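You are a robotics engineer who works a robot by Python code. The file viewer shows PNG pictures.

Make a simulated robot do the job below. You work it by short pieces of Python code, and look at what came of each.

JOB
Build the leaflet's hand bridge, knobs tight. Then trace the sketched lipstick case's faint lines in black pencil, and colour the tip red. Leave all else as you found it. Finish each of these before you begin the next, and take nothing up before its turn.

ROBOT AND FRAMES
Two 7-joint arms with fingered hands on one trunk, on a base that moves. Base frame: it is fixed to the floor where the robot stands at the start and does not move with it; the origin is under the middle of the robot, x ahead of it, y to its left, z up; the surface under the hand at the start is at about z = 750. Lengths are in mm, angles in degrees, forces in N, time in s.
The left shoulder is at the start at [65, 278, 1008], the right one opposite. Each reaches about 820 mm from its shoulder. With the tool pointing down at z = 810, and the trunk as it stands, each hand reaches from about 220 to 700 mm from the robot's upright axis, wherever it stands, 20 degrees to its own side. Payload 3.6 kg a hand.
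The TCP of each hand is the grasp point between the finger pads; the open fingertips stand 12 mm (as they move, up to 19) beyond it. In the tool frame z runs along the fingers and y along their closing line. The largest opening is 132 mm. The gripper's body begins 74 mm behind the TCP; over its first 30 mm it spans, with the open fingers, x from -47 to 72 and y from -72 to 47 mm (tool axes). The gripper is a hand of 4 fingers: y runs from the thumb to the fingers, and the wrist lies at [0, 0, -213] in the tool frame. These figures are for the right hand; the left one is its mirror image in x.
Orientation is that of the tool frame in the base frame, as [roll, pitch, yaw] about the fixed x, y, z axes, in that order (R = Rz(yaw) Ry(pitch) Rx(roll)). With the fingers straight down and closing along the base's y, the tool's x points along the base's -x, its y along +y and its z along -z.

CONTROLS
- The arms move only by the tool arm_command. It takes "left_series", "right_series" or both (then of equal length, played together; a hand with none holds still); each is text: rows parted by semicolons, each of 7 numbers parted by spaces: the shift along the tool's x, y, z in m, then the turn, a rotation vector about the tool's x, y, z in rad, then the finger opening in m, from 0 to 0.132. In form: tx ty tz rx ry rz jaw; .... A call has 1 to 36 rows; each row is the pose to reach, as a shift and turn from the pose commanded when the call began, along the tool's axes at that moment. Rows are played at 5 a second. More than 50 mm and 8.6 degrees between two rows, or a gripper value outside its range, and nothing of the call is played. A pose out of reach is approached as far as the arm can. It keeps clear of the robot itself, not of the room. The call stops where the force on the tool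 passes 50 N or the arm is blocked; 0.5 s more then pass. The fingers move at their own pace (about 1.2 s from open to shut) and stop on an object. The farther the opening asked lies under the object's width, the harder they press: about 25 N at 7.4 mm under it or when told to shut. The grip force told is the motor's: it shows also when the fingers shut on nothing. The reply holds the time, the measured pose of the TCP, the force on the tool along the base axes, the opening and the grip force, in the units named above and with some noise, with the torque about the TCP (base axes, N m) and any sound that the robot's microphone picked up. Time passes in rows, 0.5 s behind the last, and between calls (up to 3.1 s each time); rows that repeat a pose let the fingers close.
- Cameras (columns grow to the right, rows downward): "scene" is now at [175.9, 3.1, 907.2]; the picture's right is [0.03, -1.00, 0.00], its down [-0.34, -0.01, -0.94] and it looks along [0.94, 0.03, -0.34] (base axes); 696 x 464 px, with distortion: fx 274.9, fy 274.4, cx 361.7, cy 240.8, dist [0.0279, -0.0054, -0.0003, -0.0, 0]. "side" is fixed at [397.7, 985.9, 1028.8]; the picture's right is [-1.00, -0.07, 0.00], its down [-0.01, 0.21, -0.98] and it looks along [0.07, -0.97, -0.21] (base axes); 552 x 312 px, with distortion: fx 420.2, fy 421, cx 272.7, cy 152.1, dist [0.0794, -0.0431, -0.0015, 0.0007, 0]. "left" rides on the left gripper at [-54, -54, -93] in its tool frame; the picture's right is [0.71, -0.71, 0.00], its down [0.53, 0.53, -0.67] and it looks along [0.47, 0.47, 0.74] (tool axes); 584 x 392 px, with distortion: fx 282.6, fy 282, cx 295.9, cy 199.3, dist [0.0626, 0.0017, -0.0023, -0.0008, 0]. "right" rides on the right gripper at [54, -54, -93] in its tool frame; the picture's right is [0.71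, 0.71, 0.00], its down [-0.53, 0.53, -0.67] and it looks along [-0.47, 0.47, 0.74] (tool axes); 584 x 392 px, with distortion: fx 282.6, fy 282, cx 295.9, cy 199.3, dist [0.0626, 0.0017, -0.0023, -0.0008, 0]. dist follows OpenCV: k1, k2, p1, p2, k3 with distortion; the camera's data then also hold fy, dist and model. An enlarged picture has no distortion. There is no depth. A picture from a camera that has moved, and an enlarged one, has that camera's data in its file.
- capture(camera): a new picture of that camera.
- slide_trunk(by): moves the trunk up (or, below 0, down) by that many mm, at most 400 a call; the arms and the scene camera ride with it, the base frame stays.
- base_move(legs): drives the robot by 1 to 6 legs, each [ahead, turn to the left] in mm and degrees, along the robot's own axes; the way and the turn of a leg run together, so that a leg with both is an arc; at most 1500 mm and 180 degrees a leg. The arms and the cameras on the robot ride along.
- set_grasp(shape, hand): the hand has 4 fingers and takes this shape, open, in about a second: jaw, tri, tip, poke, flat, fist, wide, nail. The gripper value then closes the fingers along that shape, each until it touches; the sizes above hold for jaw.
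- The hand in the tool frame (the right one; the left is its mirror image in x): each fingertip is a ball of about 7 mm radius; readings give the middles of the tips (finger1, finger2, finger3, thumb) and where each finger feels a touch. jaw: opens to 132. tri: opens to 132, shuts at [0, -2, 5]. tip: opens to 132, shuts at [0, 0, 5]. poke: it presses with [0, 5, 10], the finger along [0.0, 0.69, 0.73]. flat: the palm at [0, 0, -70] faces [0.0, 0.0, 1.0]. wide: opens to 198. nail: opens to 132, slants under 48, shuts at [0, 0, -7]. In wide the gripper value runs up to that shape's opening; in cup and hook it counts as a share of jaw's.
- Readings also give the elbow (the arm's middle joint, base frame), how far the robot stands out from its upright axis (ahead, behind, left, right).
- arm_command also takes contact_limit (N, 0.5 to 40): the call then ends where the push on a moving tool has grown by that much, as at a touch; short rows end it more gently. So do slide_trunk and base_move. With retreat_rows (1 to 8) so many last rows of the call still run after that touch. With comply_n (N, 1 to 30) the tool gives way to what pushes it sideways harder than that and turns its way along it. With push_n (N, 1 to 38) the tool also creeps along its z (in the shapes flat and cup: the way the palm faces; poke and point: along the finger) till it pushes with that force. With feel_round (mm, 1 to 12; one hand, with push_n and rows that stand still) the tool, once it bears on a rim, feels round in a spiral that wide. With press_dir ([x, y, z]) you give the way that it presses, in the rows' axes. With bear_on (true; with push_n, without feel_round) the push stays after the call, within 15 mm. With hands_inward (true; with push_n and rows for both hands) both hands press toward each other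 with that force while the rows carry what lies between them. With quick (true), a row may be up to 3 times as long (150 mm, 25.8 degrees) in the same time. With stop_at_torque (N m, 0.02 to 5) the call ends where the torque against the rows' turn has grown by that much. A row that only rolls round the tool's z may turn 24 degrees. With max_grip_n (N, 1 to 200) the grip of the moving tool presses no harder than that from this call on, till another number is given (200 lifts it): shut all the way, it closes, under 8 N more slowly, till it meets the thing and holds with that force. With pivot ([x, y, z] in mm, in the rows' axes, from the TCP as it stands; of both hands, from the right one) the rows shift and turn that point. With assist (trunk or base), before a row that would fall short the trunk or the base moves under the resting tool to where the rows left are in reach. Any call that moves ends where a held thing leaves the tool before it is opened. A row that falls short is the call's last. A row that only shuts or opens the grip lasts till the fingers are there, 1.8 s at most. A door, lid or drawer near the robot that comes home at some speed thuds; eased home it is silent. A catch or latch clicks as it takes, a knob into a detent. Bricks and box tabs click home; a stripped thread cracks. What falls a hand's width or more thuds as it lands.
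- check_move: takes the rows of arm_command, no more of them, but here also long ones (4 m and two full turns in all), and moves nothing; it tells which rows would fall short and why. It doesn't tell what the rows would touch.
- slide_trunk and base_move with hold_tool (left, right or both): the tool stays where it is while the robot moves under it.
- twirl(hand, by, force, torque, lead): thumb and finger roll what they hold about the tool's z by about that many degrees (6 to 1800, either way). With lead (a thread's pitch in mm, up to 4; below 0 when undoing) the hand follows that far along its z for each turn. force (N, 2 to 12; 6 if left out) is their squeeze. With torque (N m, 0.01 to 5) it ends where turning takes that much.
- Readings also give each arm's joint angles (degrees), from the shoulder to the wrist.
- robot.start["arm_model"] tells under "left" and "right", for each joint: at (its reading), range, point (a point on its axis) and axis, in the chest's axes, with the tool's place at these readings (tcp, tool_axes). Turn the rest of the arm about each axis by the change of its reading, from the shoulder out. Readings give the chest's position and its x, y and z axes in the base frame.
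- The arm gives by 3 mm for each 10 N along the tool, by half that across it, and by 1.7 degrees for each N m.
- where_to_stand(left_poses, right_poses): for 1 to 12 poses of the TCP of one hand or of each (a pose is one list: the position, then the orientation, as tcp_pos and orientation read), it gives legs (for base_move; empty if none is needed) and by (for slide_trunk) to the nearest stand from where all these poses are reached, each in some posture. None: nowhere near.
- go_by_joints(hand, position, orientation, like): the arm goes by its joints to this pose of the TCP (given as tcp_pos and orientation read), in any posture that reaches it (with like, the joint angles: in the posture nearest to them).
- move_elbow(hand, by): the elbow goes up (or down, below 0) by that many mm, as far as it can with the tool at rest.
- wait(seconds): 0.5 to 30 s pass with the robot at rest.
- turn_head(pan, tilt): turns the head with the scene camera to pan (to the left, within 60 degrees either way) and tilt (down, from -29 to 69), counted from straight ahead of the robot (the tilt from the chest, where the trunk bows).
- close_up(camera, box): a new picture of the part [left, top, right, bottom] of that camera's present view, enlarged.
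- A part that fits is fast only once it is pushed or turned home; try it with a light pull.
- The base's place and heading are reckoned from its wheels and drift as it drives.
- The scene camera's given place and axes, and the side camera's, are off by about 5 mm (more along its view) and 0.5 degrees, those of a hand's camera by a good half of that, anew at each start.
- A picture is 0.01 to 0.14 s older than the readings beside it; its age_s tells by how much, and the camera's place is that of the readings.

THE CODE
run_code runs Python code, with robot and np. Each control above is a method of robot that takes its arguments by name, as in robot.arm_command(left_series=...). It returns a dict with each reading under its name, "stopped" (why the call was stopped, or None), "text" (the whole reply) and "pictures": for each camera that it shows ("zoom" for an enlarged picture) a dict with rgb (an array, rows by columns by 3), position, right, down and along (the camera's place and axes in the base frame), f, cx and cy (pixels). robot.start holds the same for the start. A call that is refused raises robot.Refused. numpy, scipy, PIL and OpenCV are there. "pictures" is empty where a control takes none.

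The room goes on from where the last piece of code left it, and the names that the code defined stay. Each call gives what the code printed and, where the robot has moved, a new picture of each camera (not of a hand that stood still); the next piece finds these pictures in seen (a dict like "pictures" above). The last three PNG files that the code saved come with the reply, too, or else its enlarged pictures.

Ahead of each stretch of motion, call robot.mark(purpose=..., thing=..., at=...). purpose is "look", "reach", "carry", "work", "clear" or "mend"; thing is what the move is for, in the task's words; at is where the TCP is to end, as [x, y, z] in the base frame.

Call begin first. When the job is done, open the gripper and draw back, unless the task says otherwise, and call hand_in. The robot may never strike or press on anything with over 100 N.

Request:
begin()

```text
The code runs in /workdir/runs/start0.
clock: 0.0
left_tcp_pos: [445.3, 389.7, 954.0]
left_orientation: [180.0, -0.2, 180.0]
left_ft_force: [-0.6, -0.3, -0.1]
left_moment: [0.02, 0.0, 0.02]
left_gripper_width: 131.9
left_gripper_force: 0.2
left_shape: jaw
left_fingertips: [[-72.8, 0.8, 5.7], [-0.4, 73.5, 5.2], [73.2, -0.6, 4.8], [0.2, -73.5, 4.7]]
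left_joint angles: [73.3, 79.2, -35.5, 100.8, -79.9, 114.4, -48.4]
left_elbow: [232.7, 544.2, 1047.3]
right_tcp_pos: [416.6, -37.6, 904.9]
right_orientation: [-180.0, 0.1, -179.9]
right_ft_force: [0.1, 0.2, 0.0]
right_moment: [0.01, -0.02, 0.02]
right_gripper_width: 131.9
right_gripper_force: 0.1
right_shape: jaw
right_fingertips: [[71.9, 0.4, 5.1], [-0.5, 72.4, 5.1], [-72.4, -0.1, 5.7], [-0.6, -72.7, 5.1]]
right_joint angles: [93.4, 29.5, -53.7, 98.3, 93.1, -108.6, -1.9]
right_elbow: [379.9, -308.7, 1022.2]
trunk travel left (down, up): [-275.0, 401.0]
robot x, y, heading: [-0.5, -0.6, 0.0]
stands out: [527.0, 259.0, 612.0, 368.0]
chest position: [24.7, 0.5, 998.3]
chest axes: [[0.9932, 0.0, -0.1161], [0.0, 1.0, 0.0], [0.1161, 0.0, 0.9932]]
head pan, tilt: [1.8, 19.7]
at 0 s; pictures: scene, right, left, side
```

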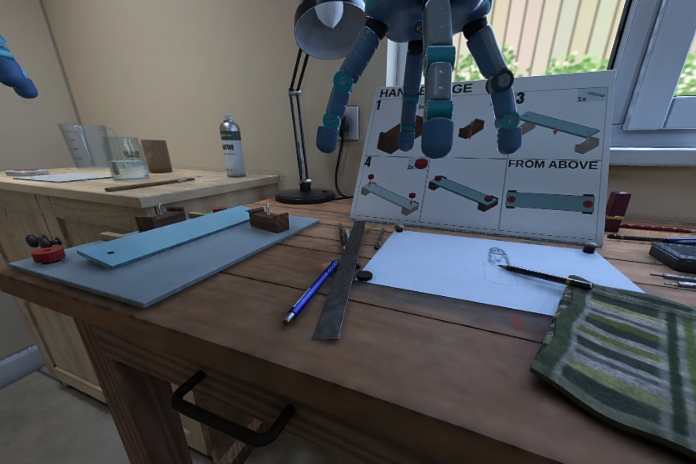

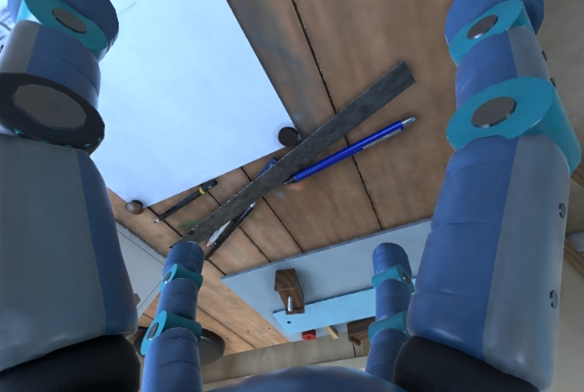

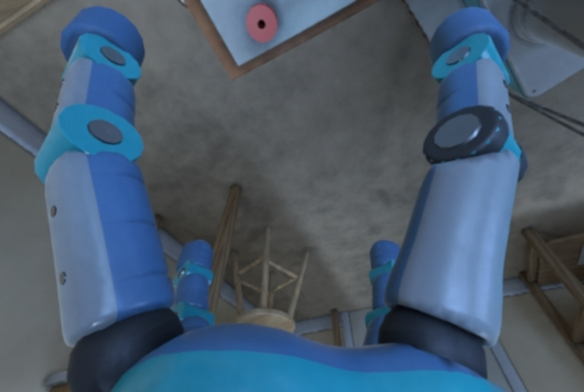

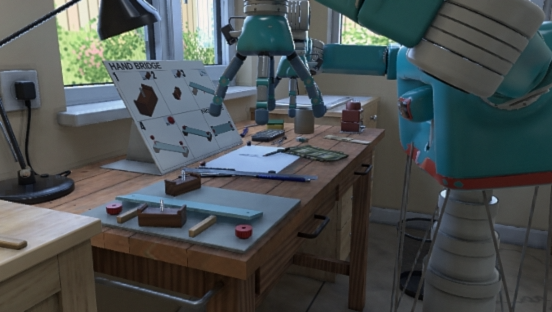

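```python
from PIL import Image
import cv2, os
print(robot.start.keys())
print(robot.start['arm_model'])
def save(p,name,scale=1):
    im=Image.fromarray(p['rgb'] if isinstance(p,dict) else p)
    if scale!=1: im=im.resize((int(im.width*scale),int(im.height*scale)),Image.LANCZOS)
    im.save(name)
r=robot.close_up(camera='scene',box=[350,60,630,250]); z1=r['pictures']['zoom']; print({k:v for k,v in z1.items() if k!='rgb'}, z1['rgb'].shape); save(z1,'a.png')
r=robot.close_up(camera='side',box=[90,50,250,180]); z2=r['pictures']['zoom']; save(z2,'b.png')
r=robot.close_up(camera='side',box=[80,160,310,270]); z3=r['pictures']['zoom']; save(z3,'c.png')
print({k:v for k,v in robot.start['pictures']['scene'].items() if k!='rgb'})
```

```text
dict_keys(['stopped', 'text', 'clock', 'left_tcp_pos', 'left_orientation', 'left_ft_force', 'left_moment', 'left_gripper_width', 'left_gripper_force', 'left_shape', 'left_fingertips', 'left_joint angles', 'left_elbow', 'right_tcp_pos', 'right_orientation', 'right_ft_force', 'right_moment', 'right_gripper_width', 'right_gripper_force', 'right_shape', 'right_fingertips', 'right_joint angles', 'right_elbow', 'trunk travel left (down, up)', 'robot x, y, heading', 'stands out', 'chest position', 'chest axes', 'head pan, tilt', 'pictures', 'arm_model'])
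{'left': {'at': [73.25, 79.18, -35.55, 100.76, -79.95, 114.4, -48.41], 'range': [[-66.0, 170.0], [-23.0, 147.0], [-147.0, 147.0], [2.0, 144.0], [-164.0, 164.0], [-115.0, 115.0], [-172.0, 172.0]], 'point': [[18.8, 214.5, 1.4], [38.0, 278.3, 15.1], [80.1, 361.0, 27.5], [199.5, 540.9, 71.6], [274.2, 508.1, 123.3], [397.4, 389.7, 219.1], [403.8, 389.7, 164.5]], 'axis': [[0.0003, -0.9553, -0.2956], [0.2872, -0.283, 0.9151], [-0.4496, -0.8834, -0.1321], [0.5212, -0.1393, -0.842], [-0.6288, 0.6044, -0.4892], [0.6592, 0.748, 0.0769], [-0.1158, -0.0001, 0.9933]], 'slides': [False, False, False, False, False, False, False], 'tcp': [422.1, 389.7, 7.6], 'tool_axes': [[-0.9933, -0.0001, -0.1158], [-0.0001, 1.0, 0.0001], [0.1158, 0.0001, -0.9933]]}, 'right': {'at': [93.36, 29.53, -53.7, 98.34, 93.08, -108.61, -1.89], 'range': [[-66.0, 170.0], [-23.0, 147.0], [-147.0, 147.0], [2.0, 144.0], [-164.0, 164.0], [-115.0, 115.0], [-172.0, 172.0]], 'point': [[18.8, -214.6, 1.4], [38.9, -276.4, 21.7], [130.1, -293.9, 32.9], [347.1, -307.7, 68.8], [375.3, -221.9, 103.2], [374.1, -36.4, 166.1], [380.5, -36.4, 111.5]], 'axis': [[-0.0003, -0.9554, 0.2955], [0.0596, -0.295, -0.9537], [0.9751, -0.1873, 0.1189], [-0.1745, -0.3169, 0.9323], [-0.0058, 0.9471, 0.3209], [0.9926, -0.0335, 0.1168], [0.1168, 0.0002, -0.9932]], 'slides': [False, False, False, False, False, False, False], 'tcp': [399.0, -36.4, -45.3], 'tool_axes': [[-0.9932, 0.0006, -0.1168], [0.0005, 1.0, 0.0003], [0.1168, 0.0002, -0.9932]]}}
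{'position': array([175.9,   3.1, 907.2]), 'right': array([ 0.0317, -0.9995,  0.    ]), 'down': array([-0.3376, -0.0107, -0.9412]), 'along': array([ 0.9408,  0.0298, -0.3377]), 'f': 671.3, 'cx': 41.3, 'cy': 437.1, 'age_s': 0.036} (460, 696, 3)
{'position': array([175.9,   3.1, 907.2]), 'right': array([ 0.0317, -0.9995,  0.    ]), 'down': array([-0.3376, -0.0107, -0.9412]), 'along': array([ 0.9408,  0.0298, -0.3377]), 'f': 274.9, 'cx': 361.7, 'cy': 240.8, 'fy': 274.4, 'dist': array([ 0.0279, -0.0054, -0.0003, -0.    ,  0.    ]), 'model': 'radial', 'age_s': 0.036}
at 0 s; pictures: a.png, b.png, c.png
```

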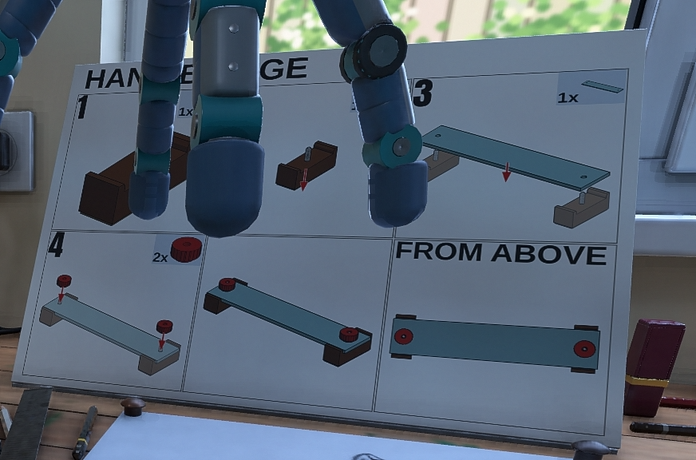

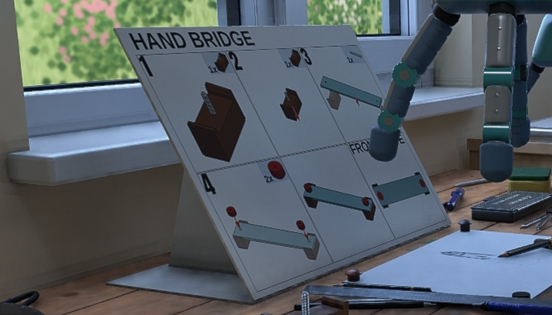

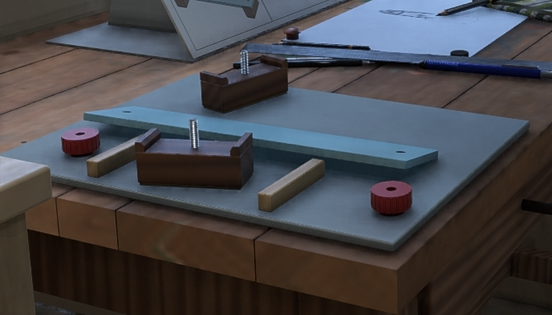

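```python
def zoom(cam,box,name=None,scale=1):
    z=robot.close_up(camera=cam,box=box)['pictures']['zoom']
    if name: save(z,name,scale)
    return z
z4=zoom('scene',[0,170,330,330],'a.png',2)
z5=zoom('scene',[440,200,696,370],'b.png',1.5)
z6=zoom('side',[180,90,400,200],'c.png',2)
```

```text
at 0 s; pictures: a.png, b.png, c.png
```

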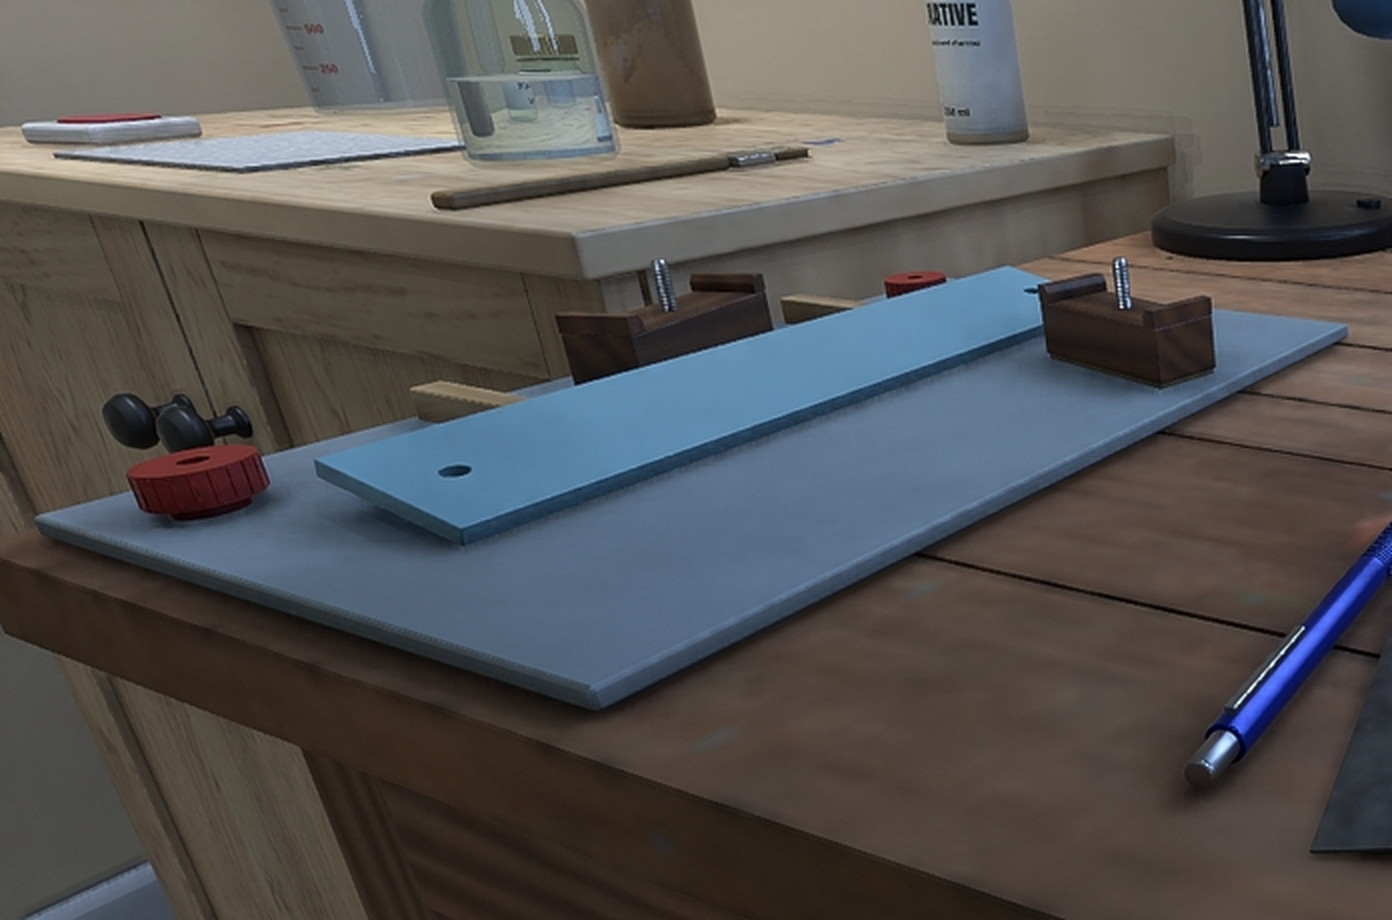

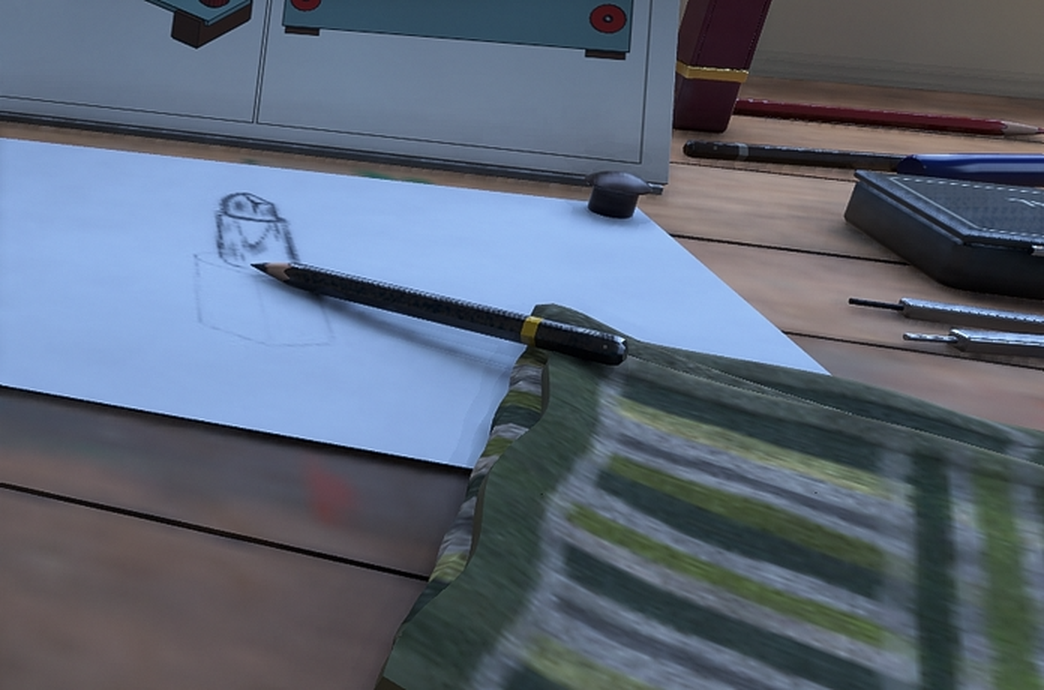

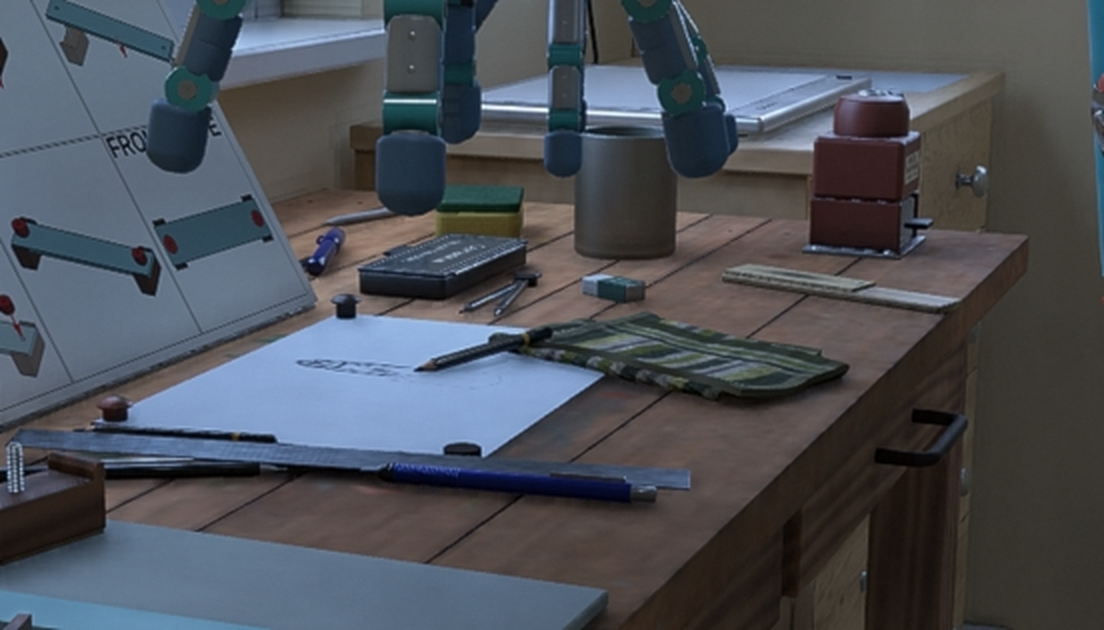

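```python
z=zoom('scene',[355,150,510,230],'a.png',1.5)
z=zoom('scene',[500,70,620,230],'b.png',1.5)
z=zoom('scene',[460,232,560,299],'c.png',1.5)
```

```text
at 0 s; pictures: a.png, b.png, c.png
```

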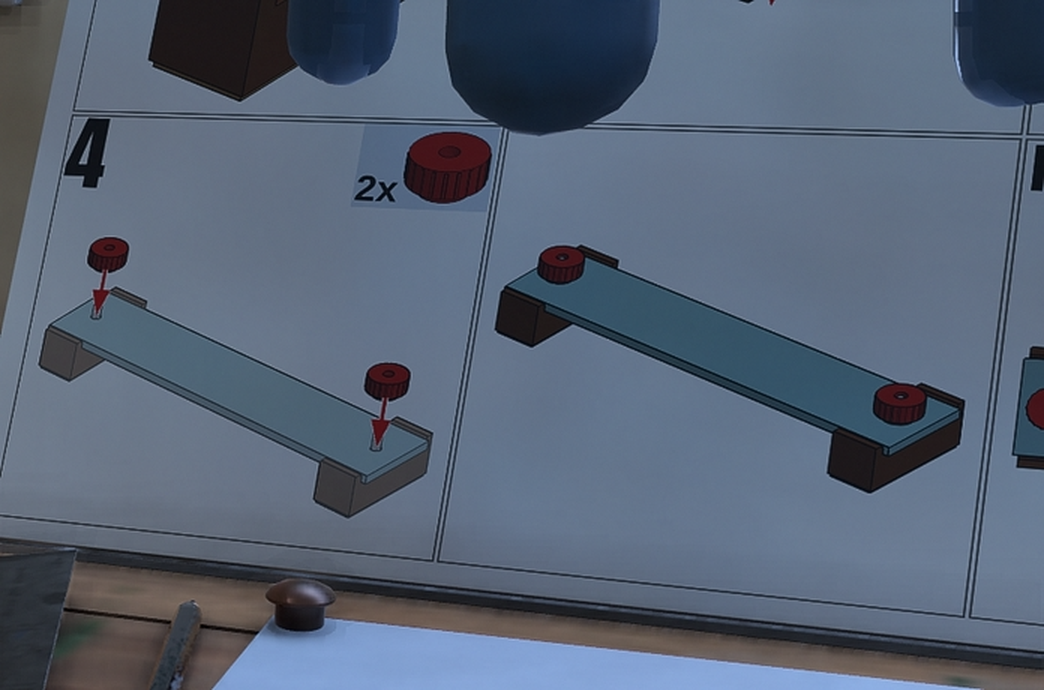

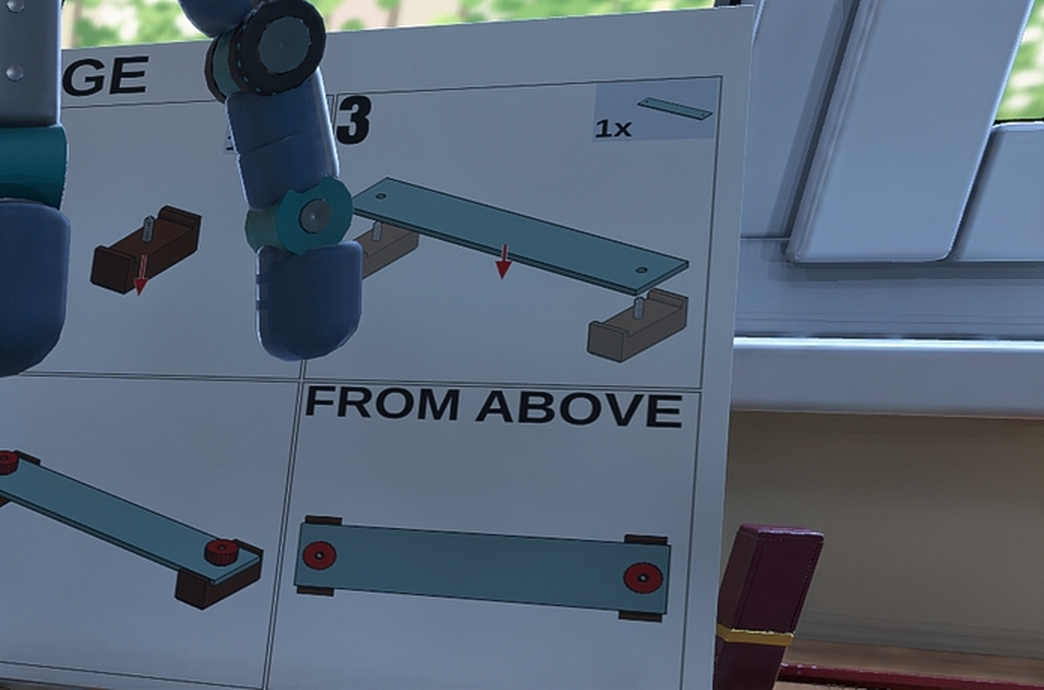

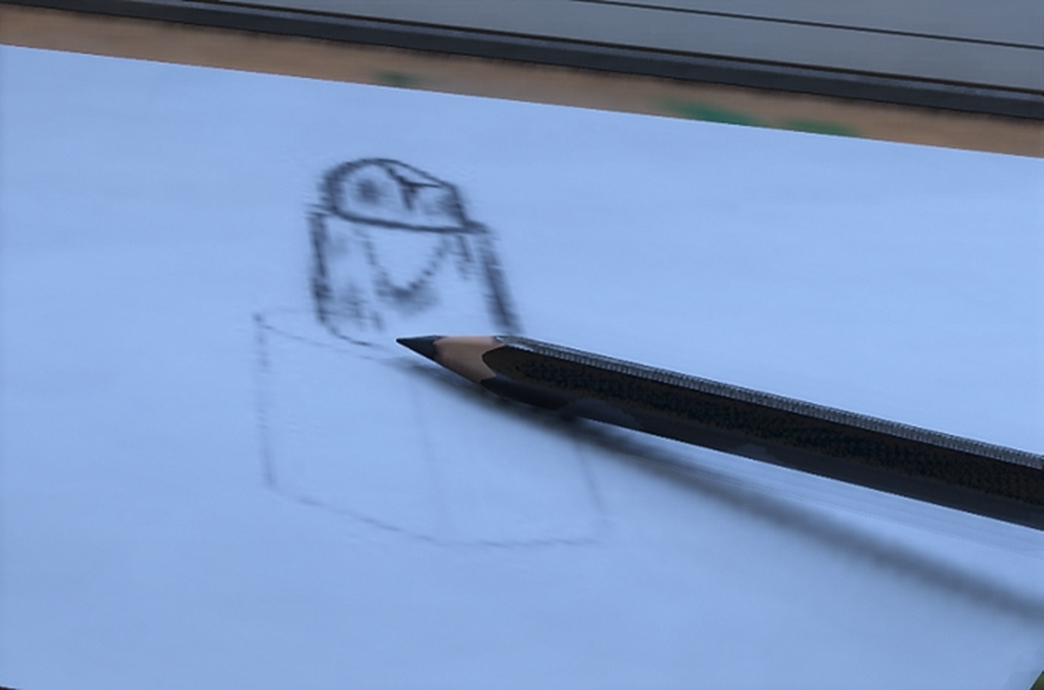

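```python
from scipy.spatial.transform import Rotation as Rot
def ray(p,u,v):
    if 'dist' in p and p.get('dist') is not None:
        K=np.array([[p['f'],0,p['cx']],[0,p.get('fy',p['f']),p['cy']],[0,0,1.]])
        x,y=cv2.undistortPoints(np.array([[[u,v]]],float),K,np.array(p['dist'],float))[0,0]
    else:
        x=(u-p['cx'])/p['f']; y=(v-p['cy'])/p.get('fy',p['f'])
    d=np.array(p['along'])+x*np.array(p['right'])+y*np.array(p['down'])
    return np.array(p['position'],float), d/np.linalg.norm(d)
def onz(p,u,v,z):
    o,d=ray(p,u,v); return o+d*(z-o[2])/d[2]
def proj(p,X):
    X=np.atleast_2d(np.array(X,float))-np.array(p['position'])
    c=np.stack([X@np.array(p['right']),X@np.array(p['down']),X@np.array(p['along'])],1)
    x=c[:,0]/c[:,2]; y=c[:,1]/c[:,2]
    if 'dist' in p and p.get('dist') is not None:
        k1,k2,p1,p2,k3=p['dist']; r2=x*x+y*y; s=1+k1*r2+k2*r2**2+k3*r2**3
        x,y=x*s+2*p1*x*y+p2*(r2+2*x*x), y*s+p1*(r2+2*y*y)+2*p2*x*y
    return np.stack([p['f']*x+p['cx'],p.get('fy',p['f'])*y+p['cy']],1)
def tri(*obs):
    A=np.zeros((3,3));b=np.zeros(3);rs=[]
    for p,u,v in obs:
        o,d=ray(p,u,v);M=np.eye(3)-np.outer(d,d);A+=M;b+=M@o;rs.append((o,M))
    X=np.linalg.solve(A,b)
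    return X,[round(float(np.linalg.norm(M@(X-o))),1) for o,M in rs]
np.set_printoptions(precision=1,suppress=True)
zr1=zoom('right',[200,240,440,392],'a.png',2)
zr2=zoom('right',[110,30,430,270],'b.png',2)
zl1=zoom('left',[170,0,400,100],'c.png',1.5)
```

```text
at 0 s; pictures: a.png, b.png, c.png
```

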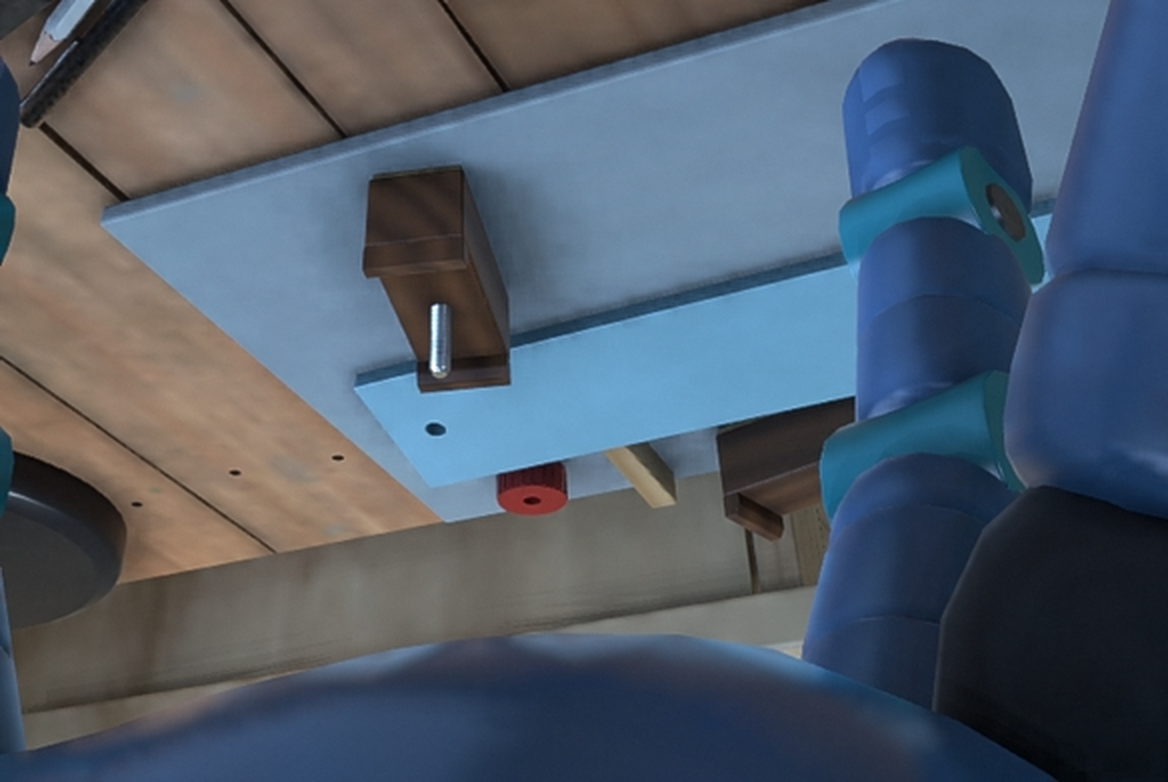

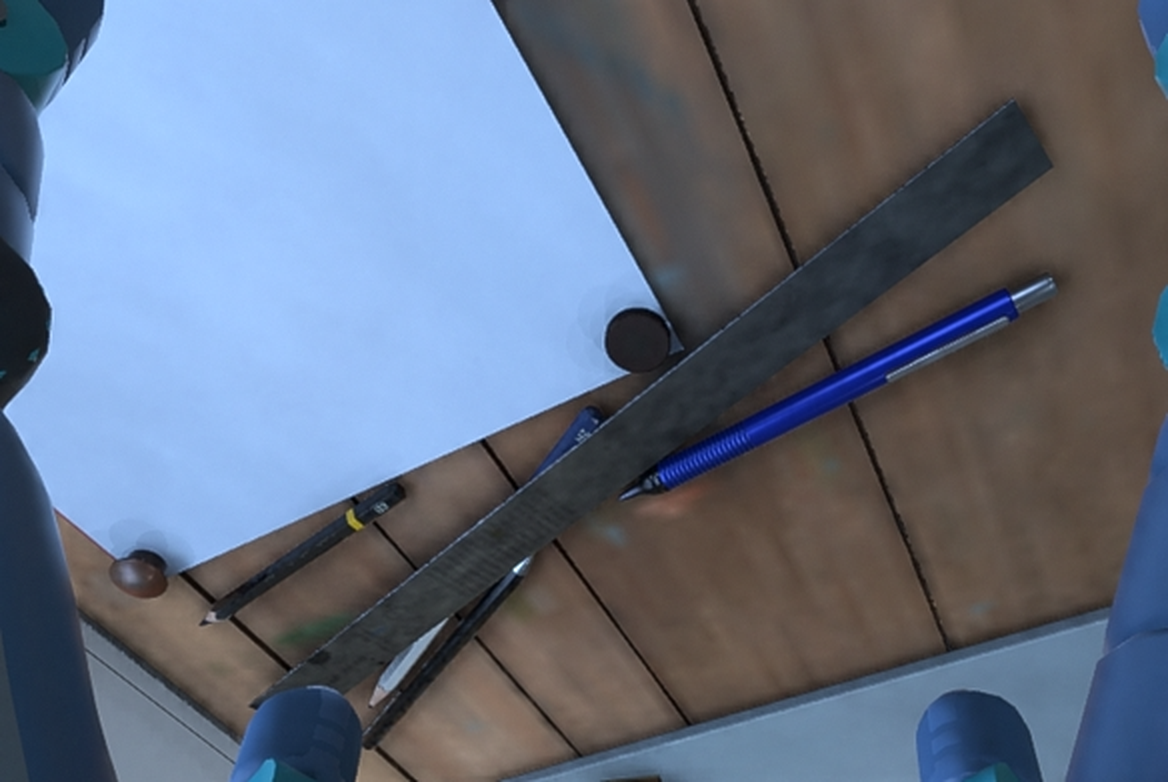

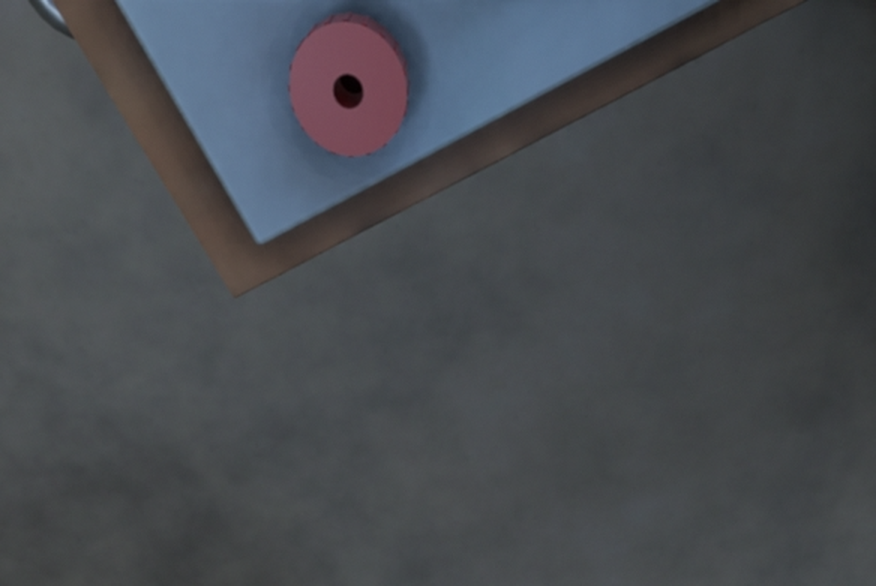

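```python
def O(p,u,v,s=1): return (p,(u+.5)/s-.5,(v+.5)/s-.5)
F={
'studA':[O(z4,1120,258,2),O(z3,244,51),O(zr1,440,372,2)],
'studB':[O(z4,659,260,2),O(z3,194,120)],
'holeNear':[O(z4,455,470,2),O(z3,400,153)],
'holeFar':[O(z4,1033,290,2),O(z3,126,112),O(zr1,435,429,2)],
'knobNear':[O(z4,196,459,2),O(z3,392,187),O(zl1,348,91,1.5)],
'knobFar':[O(z4,915,277,2),O(z3,80,132),O(zr1,532,500,2)],
'matNL':[O(z4,37,517,2),O(z3,394,245),O(zl1,259,243,1.5)],
'matNR':[O(z4,592,688,2),O(z3,528,121)],
'matFR':[O(z4,1347,325,2),O(zr1,105,213,2)],
}
for k,v in F.items(): print(k,*tri(*v))
za=zoom('scene',[235,190,305,240],'a.png',1.5)
zb=zoom('side',[130,180,222,232],'b.png',2)
zc=zoom('side',[130,160,222,212],'c.png',2)
```

```text
studA [636.5 176.1 807.5] [3.0, 1.7, 3.3]
studB [620.5 352.9 809.1] [0.1, 0.1]
holeNear [486.4 322.6 777.5] [0.6, 0.6]
holeFar [711.8 247.  776.1] [3.4, 1.4, 3.4]
knobNear [482.4 392.4 781.5] [1.2, 0.4, 0.9]
knobFar [721.6 306.8 780.1] [3.4, 1.7, 3.3]
matNL [475.4 436.9 764.8] [1.9, 0.6, 1.7]
matNR [397.4 214.7 765. ] [2.0, 2.0]
matFR [710.1 101.4 758.2] [4.6, 4.6]
at 0 s; pictures: a.png, b.png, c.png
```

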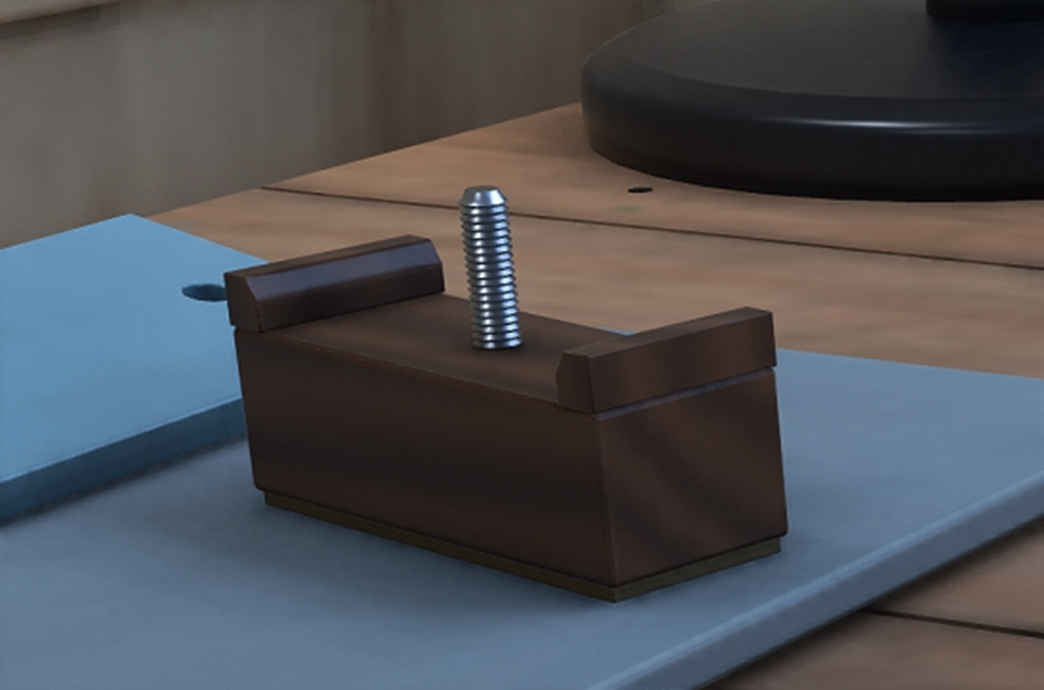

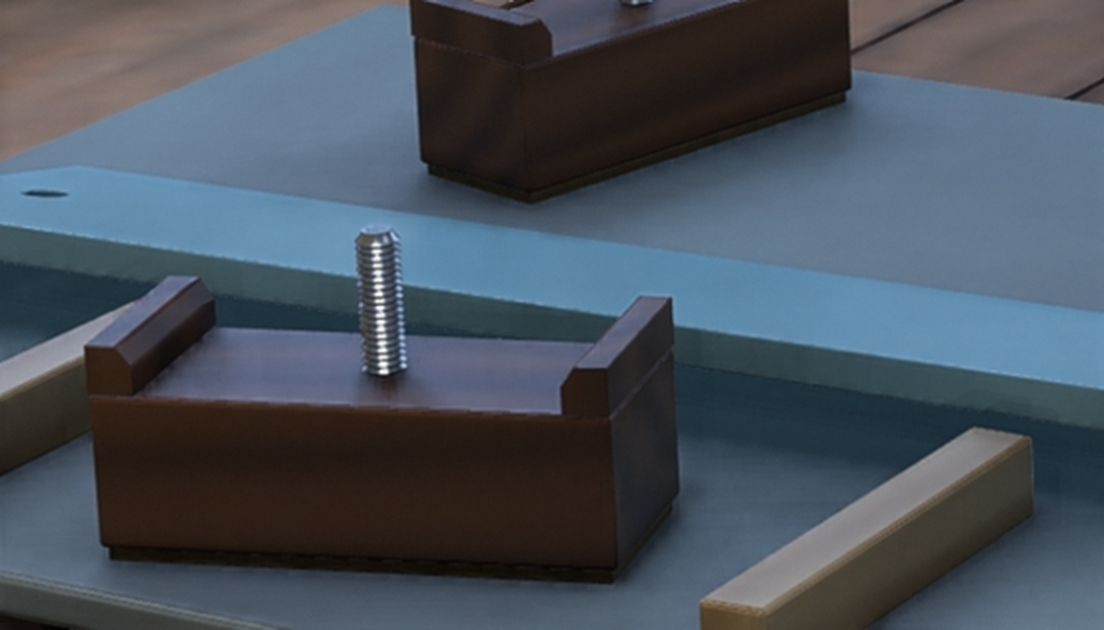

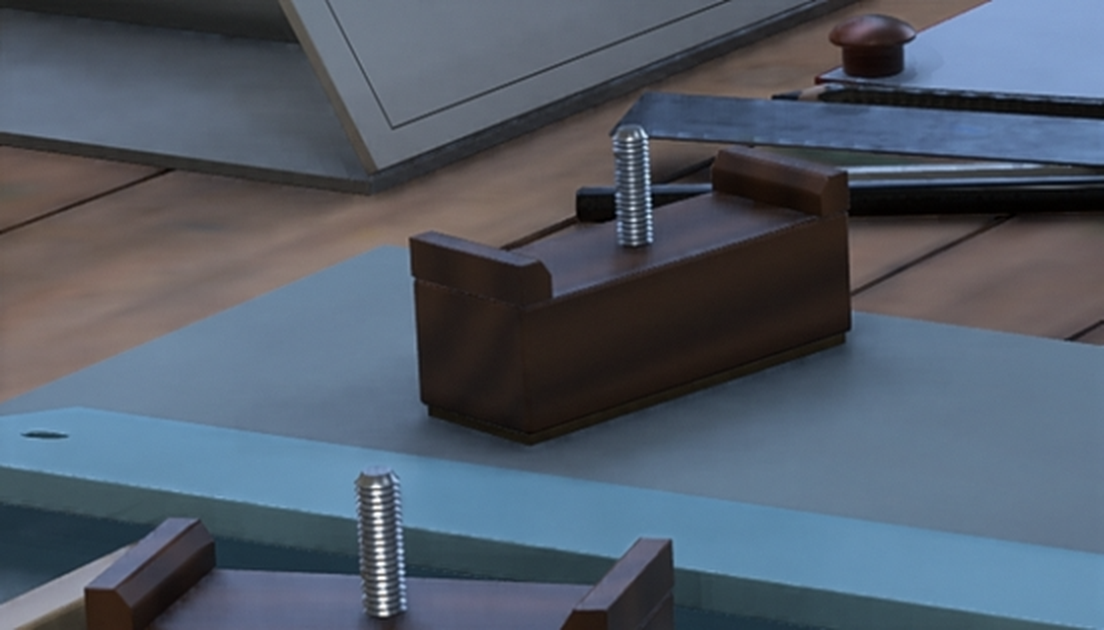

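```python
S0=robot.start['pictures']['scene']; D0=robot.start['pictures']['side']; R0=robot.start['pictures']['right']; L0=robot.start['pictures']['left']
F2={
'A_top':[O(za,482,190,1.5),O(zc,630,128,2),O(zr1,440,372,2)],
'A_lipL_near':[O(za,224,273,1.5),O(zc,524,266,2),O(zr1,510,385,2)],
'A_lipR_near':[O(za,589,355,1.5),O(zc,847,170,2),O(zr1,462,258,2)],
'A_lipR_far':[O(za,772,312,1.5),O(zr1,363,267,2)],
'A_bot_Rnear':[O(za,613,601,1.5),O(zc,846,343,2)],
'A_bot_Lnear':[O(za,266,504,1.5),O(zc,530,444,2)],
}
for k,v in F2.items(): print(k,*tri(*v))
for n,(u,v) in dict(penciltip=(251,265),pencilend=(625,350),redtip=(1043,130),redend=(738,105),sk_top=(245,193),sk_bot=(265,343),paperFR=(637,208),paperNear=(470,467)).items():
    print(n,onz(*O(z5,u,v,1.5),757),onz(*O(z5,u,v,1.5),765))
print('pencil tip',tri(O(z5,251,265,1.5),O(z6,415,371,2)))
print('pencil end',tri(O(z5,625,350,1.5),O(z6,551,331,2)))
print('pin',tri(O(z5,618,175,1.5),O(z6,346,295,2)))
zd=zoom('scene',[596,180,696,270],'a.png',1.5)
ze=zoom('side',[300,130,552,312],'b.png',2)
zf=zoom('scene',[0,280,400,464],'c.png',1.5)
```

```text
A_top [636.6 176.2 807.7] [3.2, 2.2, 3.5]
A_lipL_near [644.2 213.7 795.1] [3.2, 1.7, 3.2]
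A_lipR_near [605.3 153.7 794.7] [3.3, 2.4, 3.7]
A_lipR_far [632.9 141.1 790.9] [3.2, 3.2]
A_bot_Rnear [605.7 157.1 765.7] [1.6, 1.6]
A_bot_Lnear [643.6 215.2 765.8] [1.6, 1.6]
penciltip [ 506.7 -161.6  757. ] [ 489.  -152.8  765. ]
pencilend [ 454.1 -239.8  757. ] [ 439.3 -226.8  765. ]
redtip [ 659.6 -567.1  757. ] [ 633.8 -536.7  765. ]
redend [ 694.5 -466.1  757. ] [ 666.9 -441.1  765. ]
sk_top [ 571.2 -186.7  757. ] [ 550.1 -176.6  765. ]
sk_bot [ 454.9 -143.5  757. ] [ 440.1 -135.7  765. ]
paperFR [ 560.5 -321.3  757. ] [ 540. -304.  765.]
paperNear [ 397.7 -164.4  757. ] [ 385.9 -155.5  765. ]
pencil tip (array([ 505.7, -161.2,  761.2]), [3.5, 3.5])
pencil end (array([ 431.8, -219.9,  772.8]), [3.4, 3.4])
pin (array([ 563.6, -313.7,  773.1]), [4.5, 4.5])
at 0 s; pictures: a.png, b.png, c.png
```

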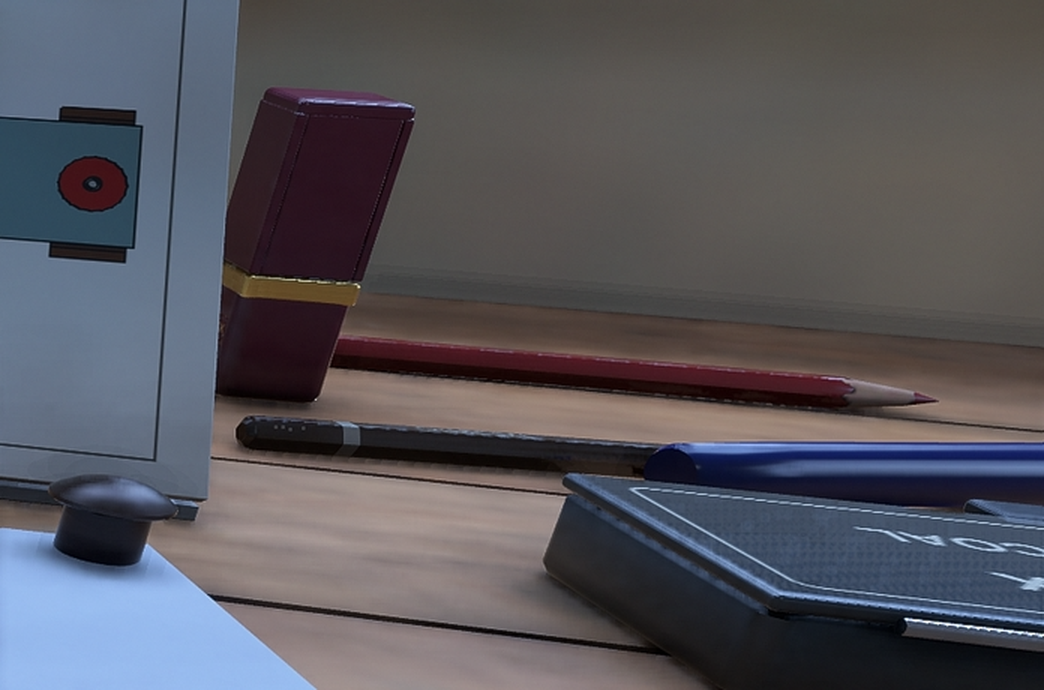

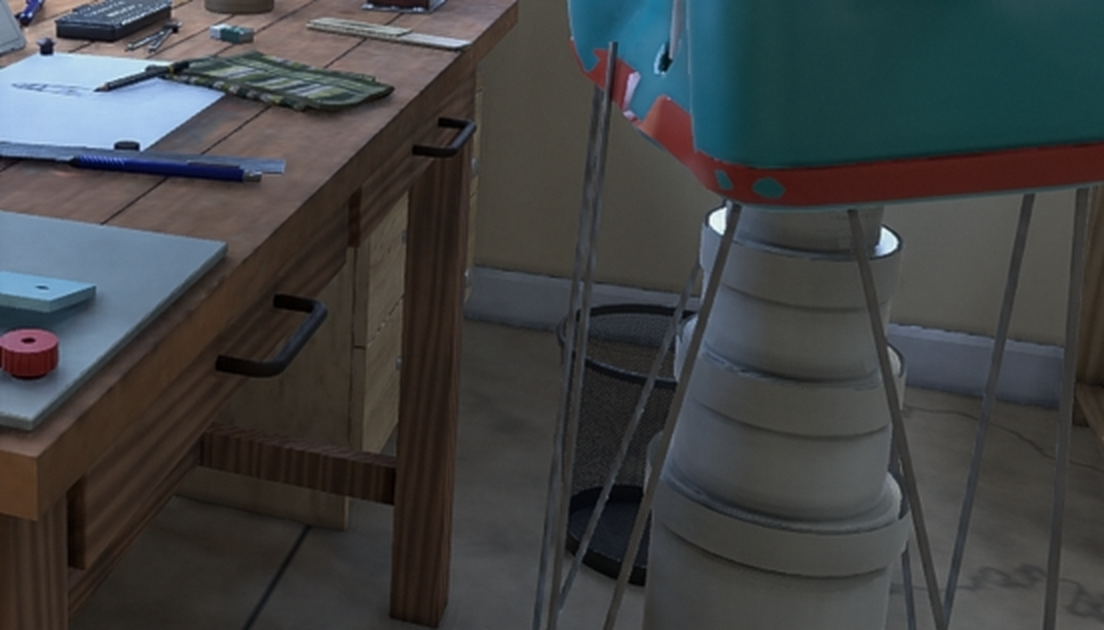

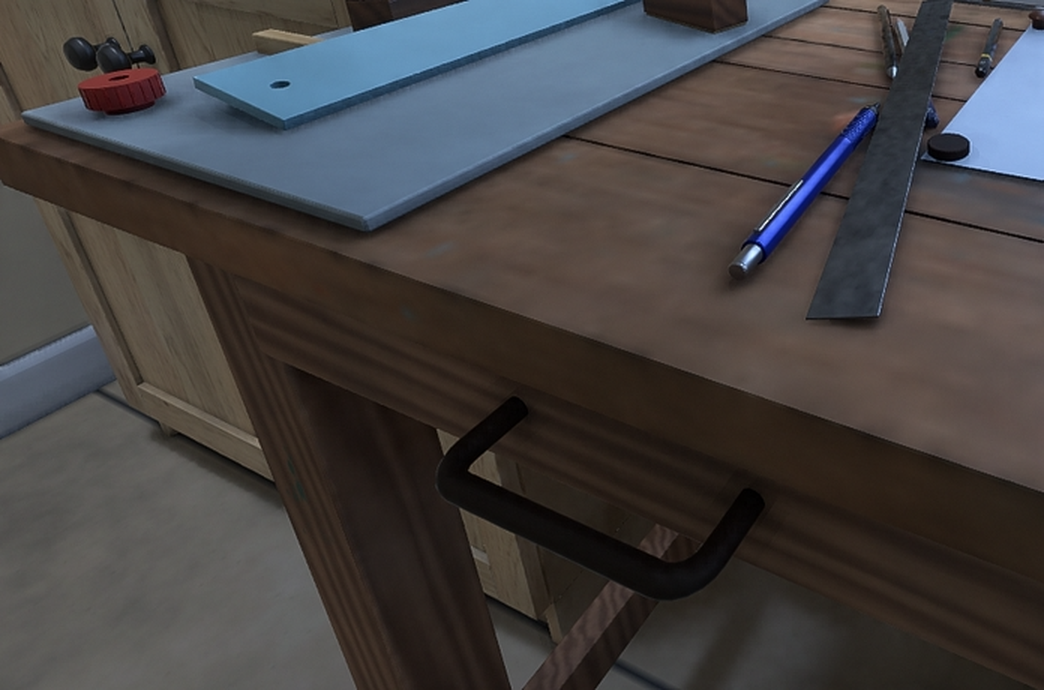

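```python
def show(r):
    print(r['text'] if isinstance(r,dict) and 'text' in r else r)
LP=[[636,176,780,180,0,150],[680,167,790,180,0,160],[620,353,780,180,0,160],[456,247,780,180,0,160],[721,307,775,180,0,160],[482,392,775,180,0,160]]
r=robot.where_to_stand(left_poses=LP); show(r)
r=robot.where_to_stand(left_poses=LP[:4]); show(r)
r=robot.where_to_stand(right_poses=[[680,-500,765,180,0,160]]); show(r)
r=robot.where_to_stand(right_poses=[[636,176,780,180,0,180]]); show(r)
for (u,v) in [(570,38),(700,172),(765,208),(612,45)]:
    o,d=ray(ze,u/2,v/2)
    print([ (o+d*(y-o[1])/d[1]).round(0) for y in (200,100,0,-100)])
```

```text
legs: [[150.0, 0.0]]
by: 0.0
legs: [[150.0, 0.0]]
by: 0.0
legs: [[0.0, -45.0], [212.1, 0.0], [0.0, 45.0]]
by: 0.0
legs: [[0.0, 56.3], [270.4, 0.0], [0.0, -56.3]]
by: 0.0
[array([216., 200., 881.]), array([193., 100., 862.]), array([170.,   0., 843.]), array([ 147., -100.,  825.])]
[array([142., 200., 808.]), array([110., 100., 780.]), array([ 77.,   0., 752.]), array([  45., -100.,  724.])]
[array([106., 200., 788.]), array([ 69., 100., 758.]), array([ 32.,   0., 727.]), array([  -5., -100.,  697.])]
[array([194., 200., 877.]), array([168., 100., 858.]), array([142.,   0., 839.]), array([ 116., -100.,  820.])]
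at 0 s; pictures: scene, side
```

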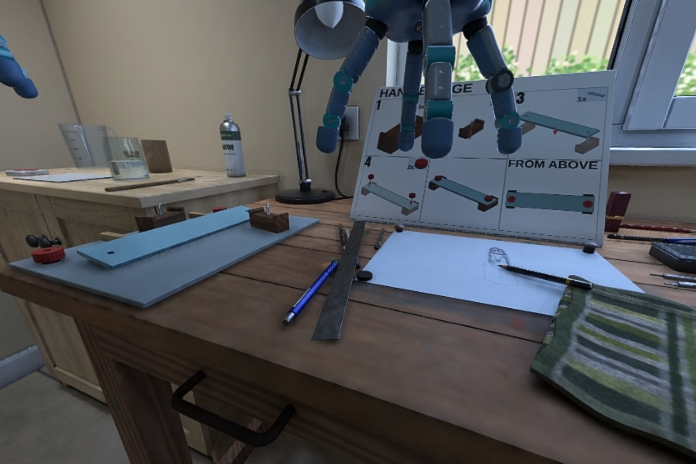

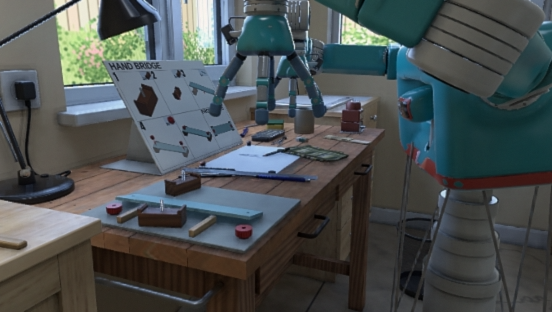

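```python
zg=zoom('side',[270,0,552,312],'a.png',2)
AM=robot.start['arm_model']
def chestT(r):
    return np.array(r['chest position'],float), np.array(r['chest axes'],float).T
def fk(hand,q,full=False):
    m=AM[hand]; R=np.eye(3); t=np.zeros(3); pts=[]; axs=[]
    for i in range(7):
        a=np.array(m['axis'][i]);a=a/np.linalg.norm(a);p=np.array(m['point'][i])
        pts.append(R@p+t); axs.append(R@a)
        Ri=Rot.from_rotvec(a*np.radians(q[i]-m['at'][i])).as_matrix()
        t=R@(p-Ri@p)+t; R=R@Ri
    P=R@np.array(m['tcp'])+t; T=R@np.array(m['tool_axes']).T
    return (P,T,pts,axs) if full else (P,T)
cp,cR=chestT(robot.start)
for h in('left','right'):
    P,T,pts,axs=fk(h,robot.start[h+'_joint angles'],True); print(h,cR@P+cp,[(cR@p+cp).round(0) for p in pts]); print((cR@T).round(2))
for (u,v) in [(520,470),(762,497),(440,480),(680,590),(0,132),(1042,483)]:
    print(onz(*O(zf,u,v,1.5),760),onz(*O(zf,u,v,1.5),700))
print(tri(O(zf,520,405,1.5),O(ze,218,363,2)),tri(O(zf,755,497,1.5),O(ze,277,301,2)),tri(O(zf,450,480,1.5),O(ze,275,368,2)))
```

```text
left [444.7 389.9 957.4] [array([ 44., 215., 998.]), array([  64.,  279., 1009.]), array([ 107.,  361., 1016.]), array([ 231.,  541., 1046.]), array([ 311.,  509., 1089.]), array([ 444.,  390., 1170.]), array([ 445.,  390., 1115.])]
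[[-1.  0.  0.]
 [ 0.  1. -0.]
 [-0. -0. -1.]]
right [415.7 -35.6 907.2] [array([  44., -214.,  998.]), array([  66., -276., 1015.]), array([ 158., -293., 1016.]), array([ 377., -307., 1027.]), array([ 409., -221., 1057.]), array([ 416.,  -36., 1120.]), array([ 416.,  -36., 1065.])]
[[-1.  0.  0.]
 [ 0.  1.  0.]
 [-0.  0. -1.]]
[299.8 103.8 760. ] [350.3 144.8 700. ]
[294.8  46.5 760. ] [343.2  64.2 700. ]
[296.7 120.4 760. ] [345.9 168.2 700. ]
[274.3  57.2 760. ] [314.5  79.3 700. ]
[466.2 441.1 760. ] [584.5 619.7 700. ]
[300.2 -15.6 760. ] [350.9 -23.3 700. ]
(array([400.6, 177. , 678.2]), [2.2, 2.2]) (array([363.3,  72.9, 678.1]), [2.0, 2.0]) (array([367. , 182.3, 678.3]), [2.5, 2.5])
at 0 s; pictures: a.png
```

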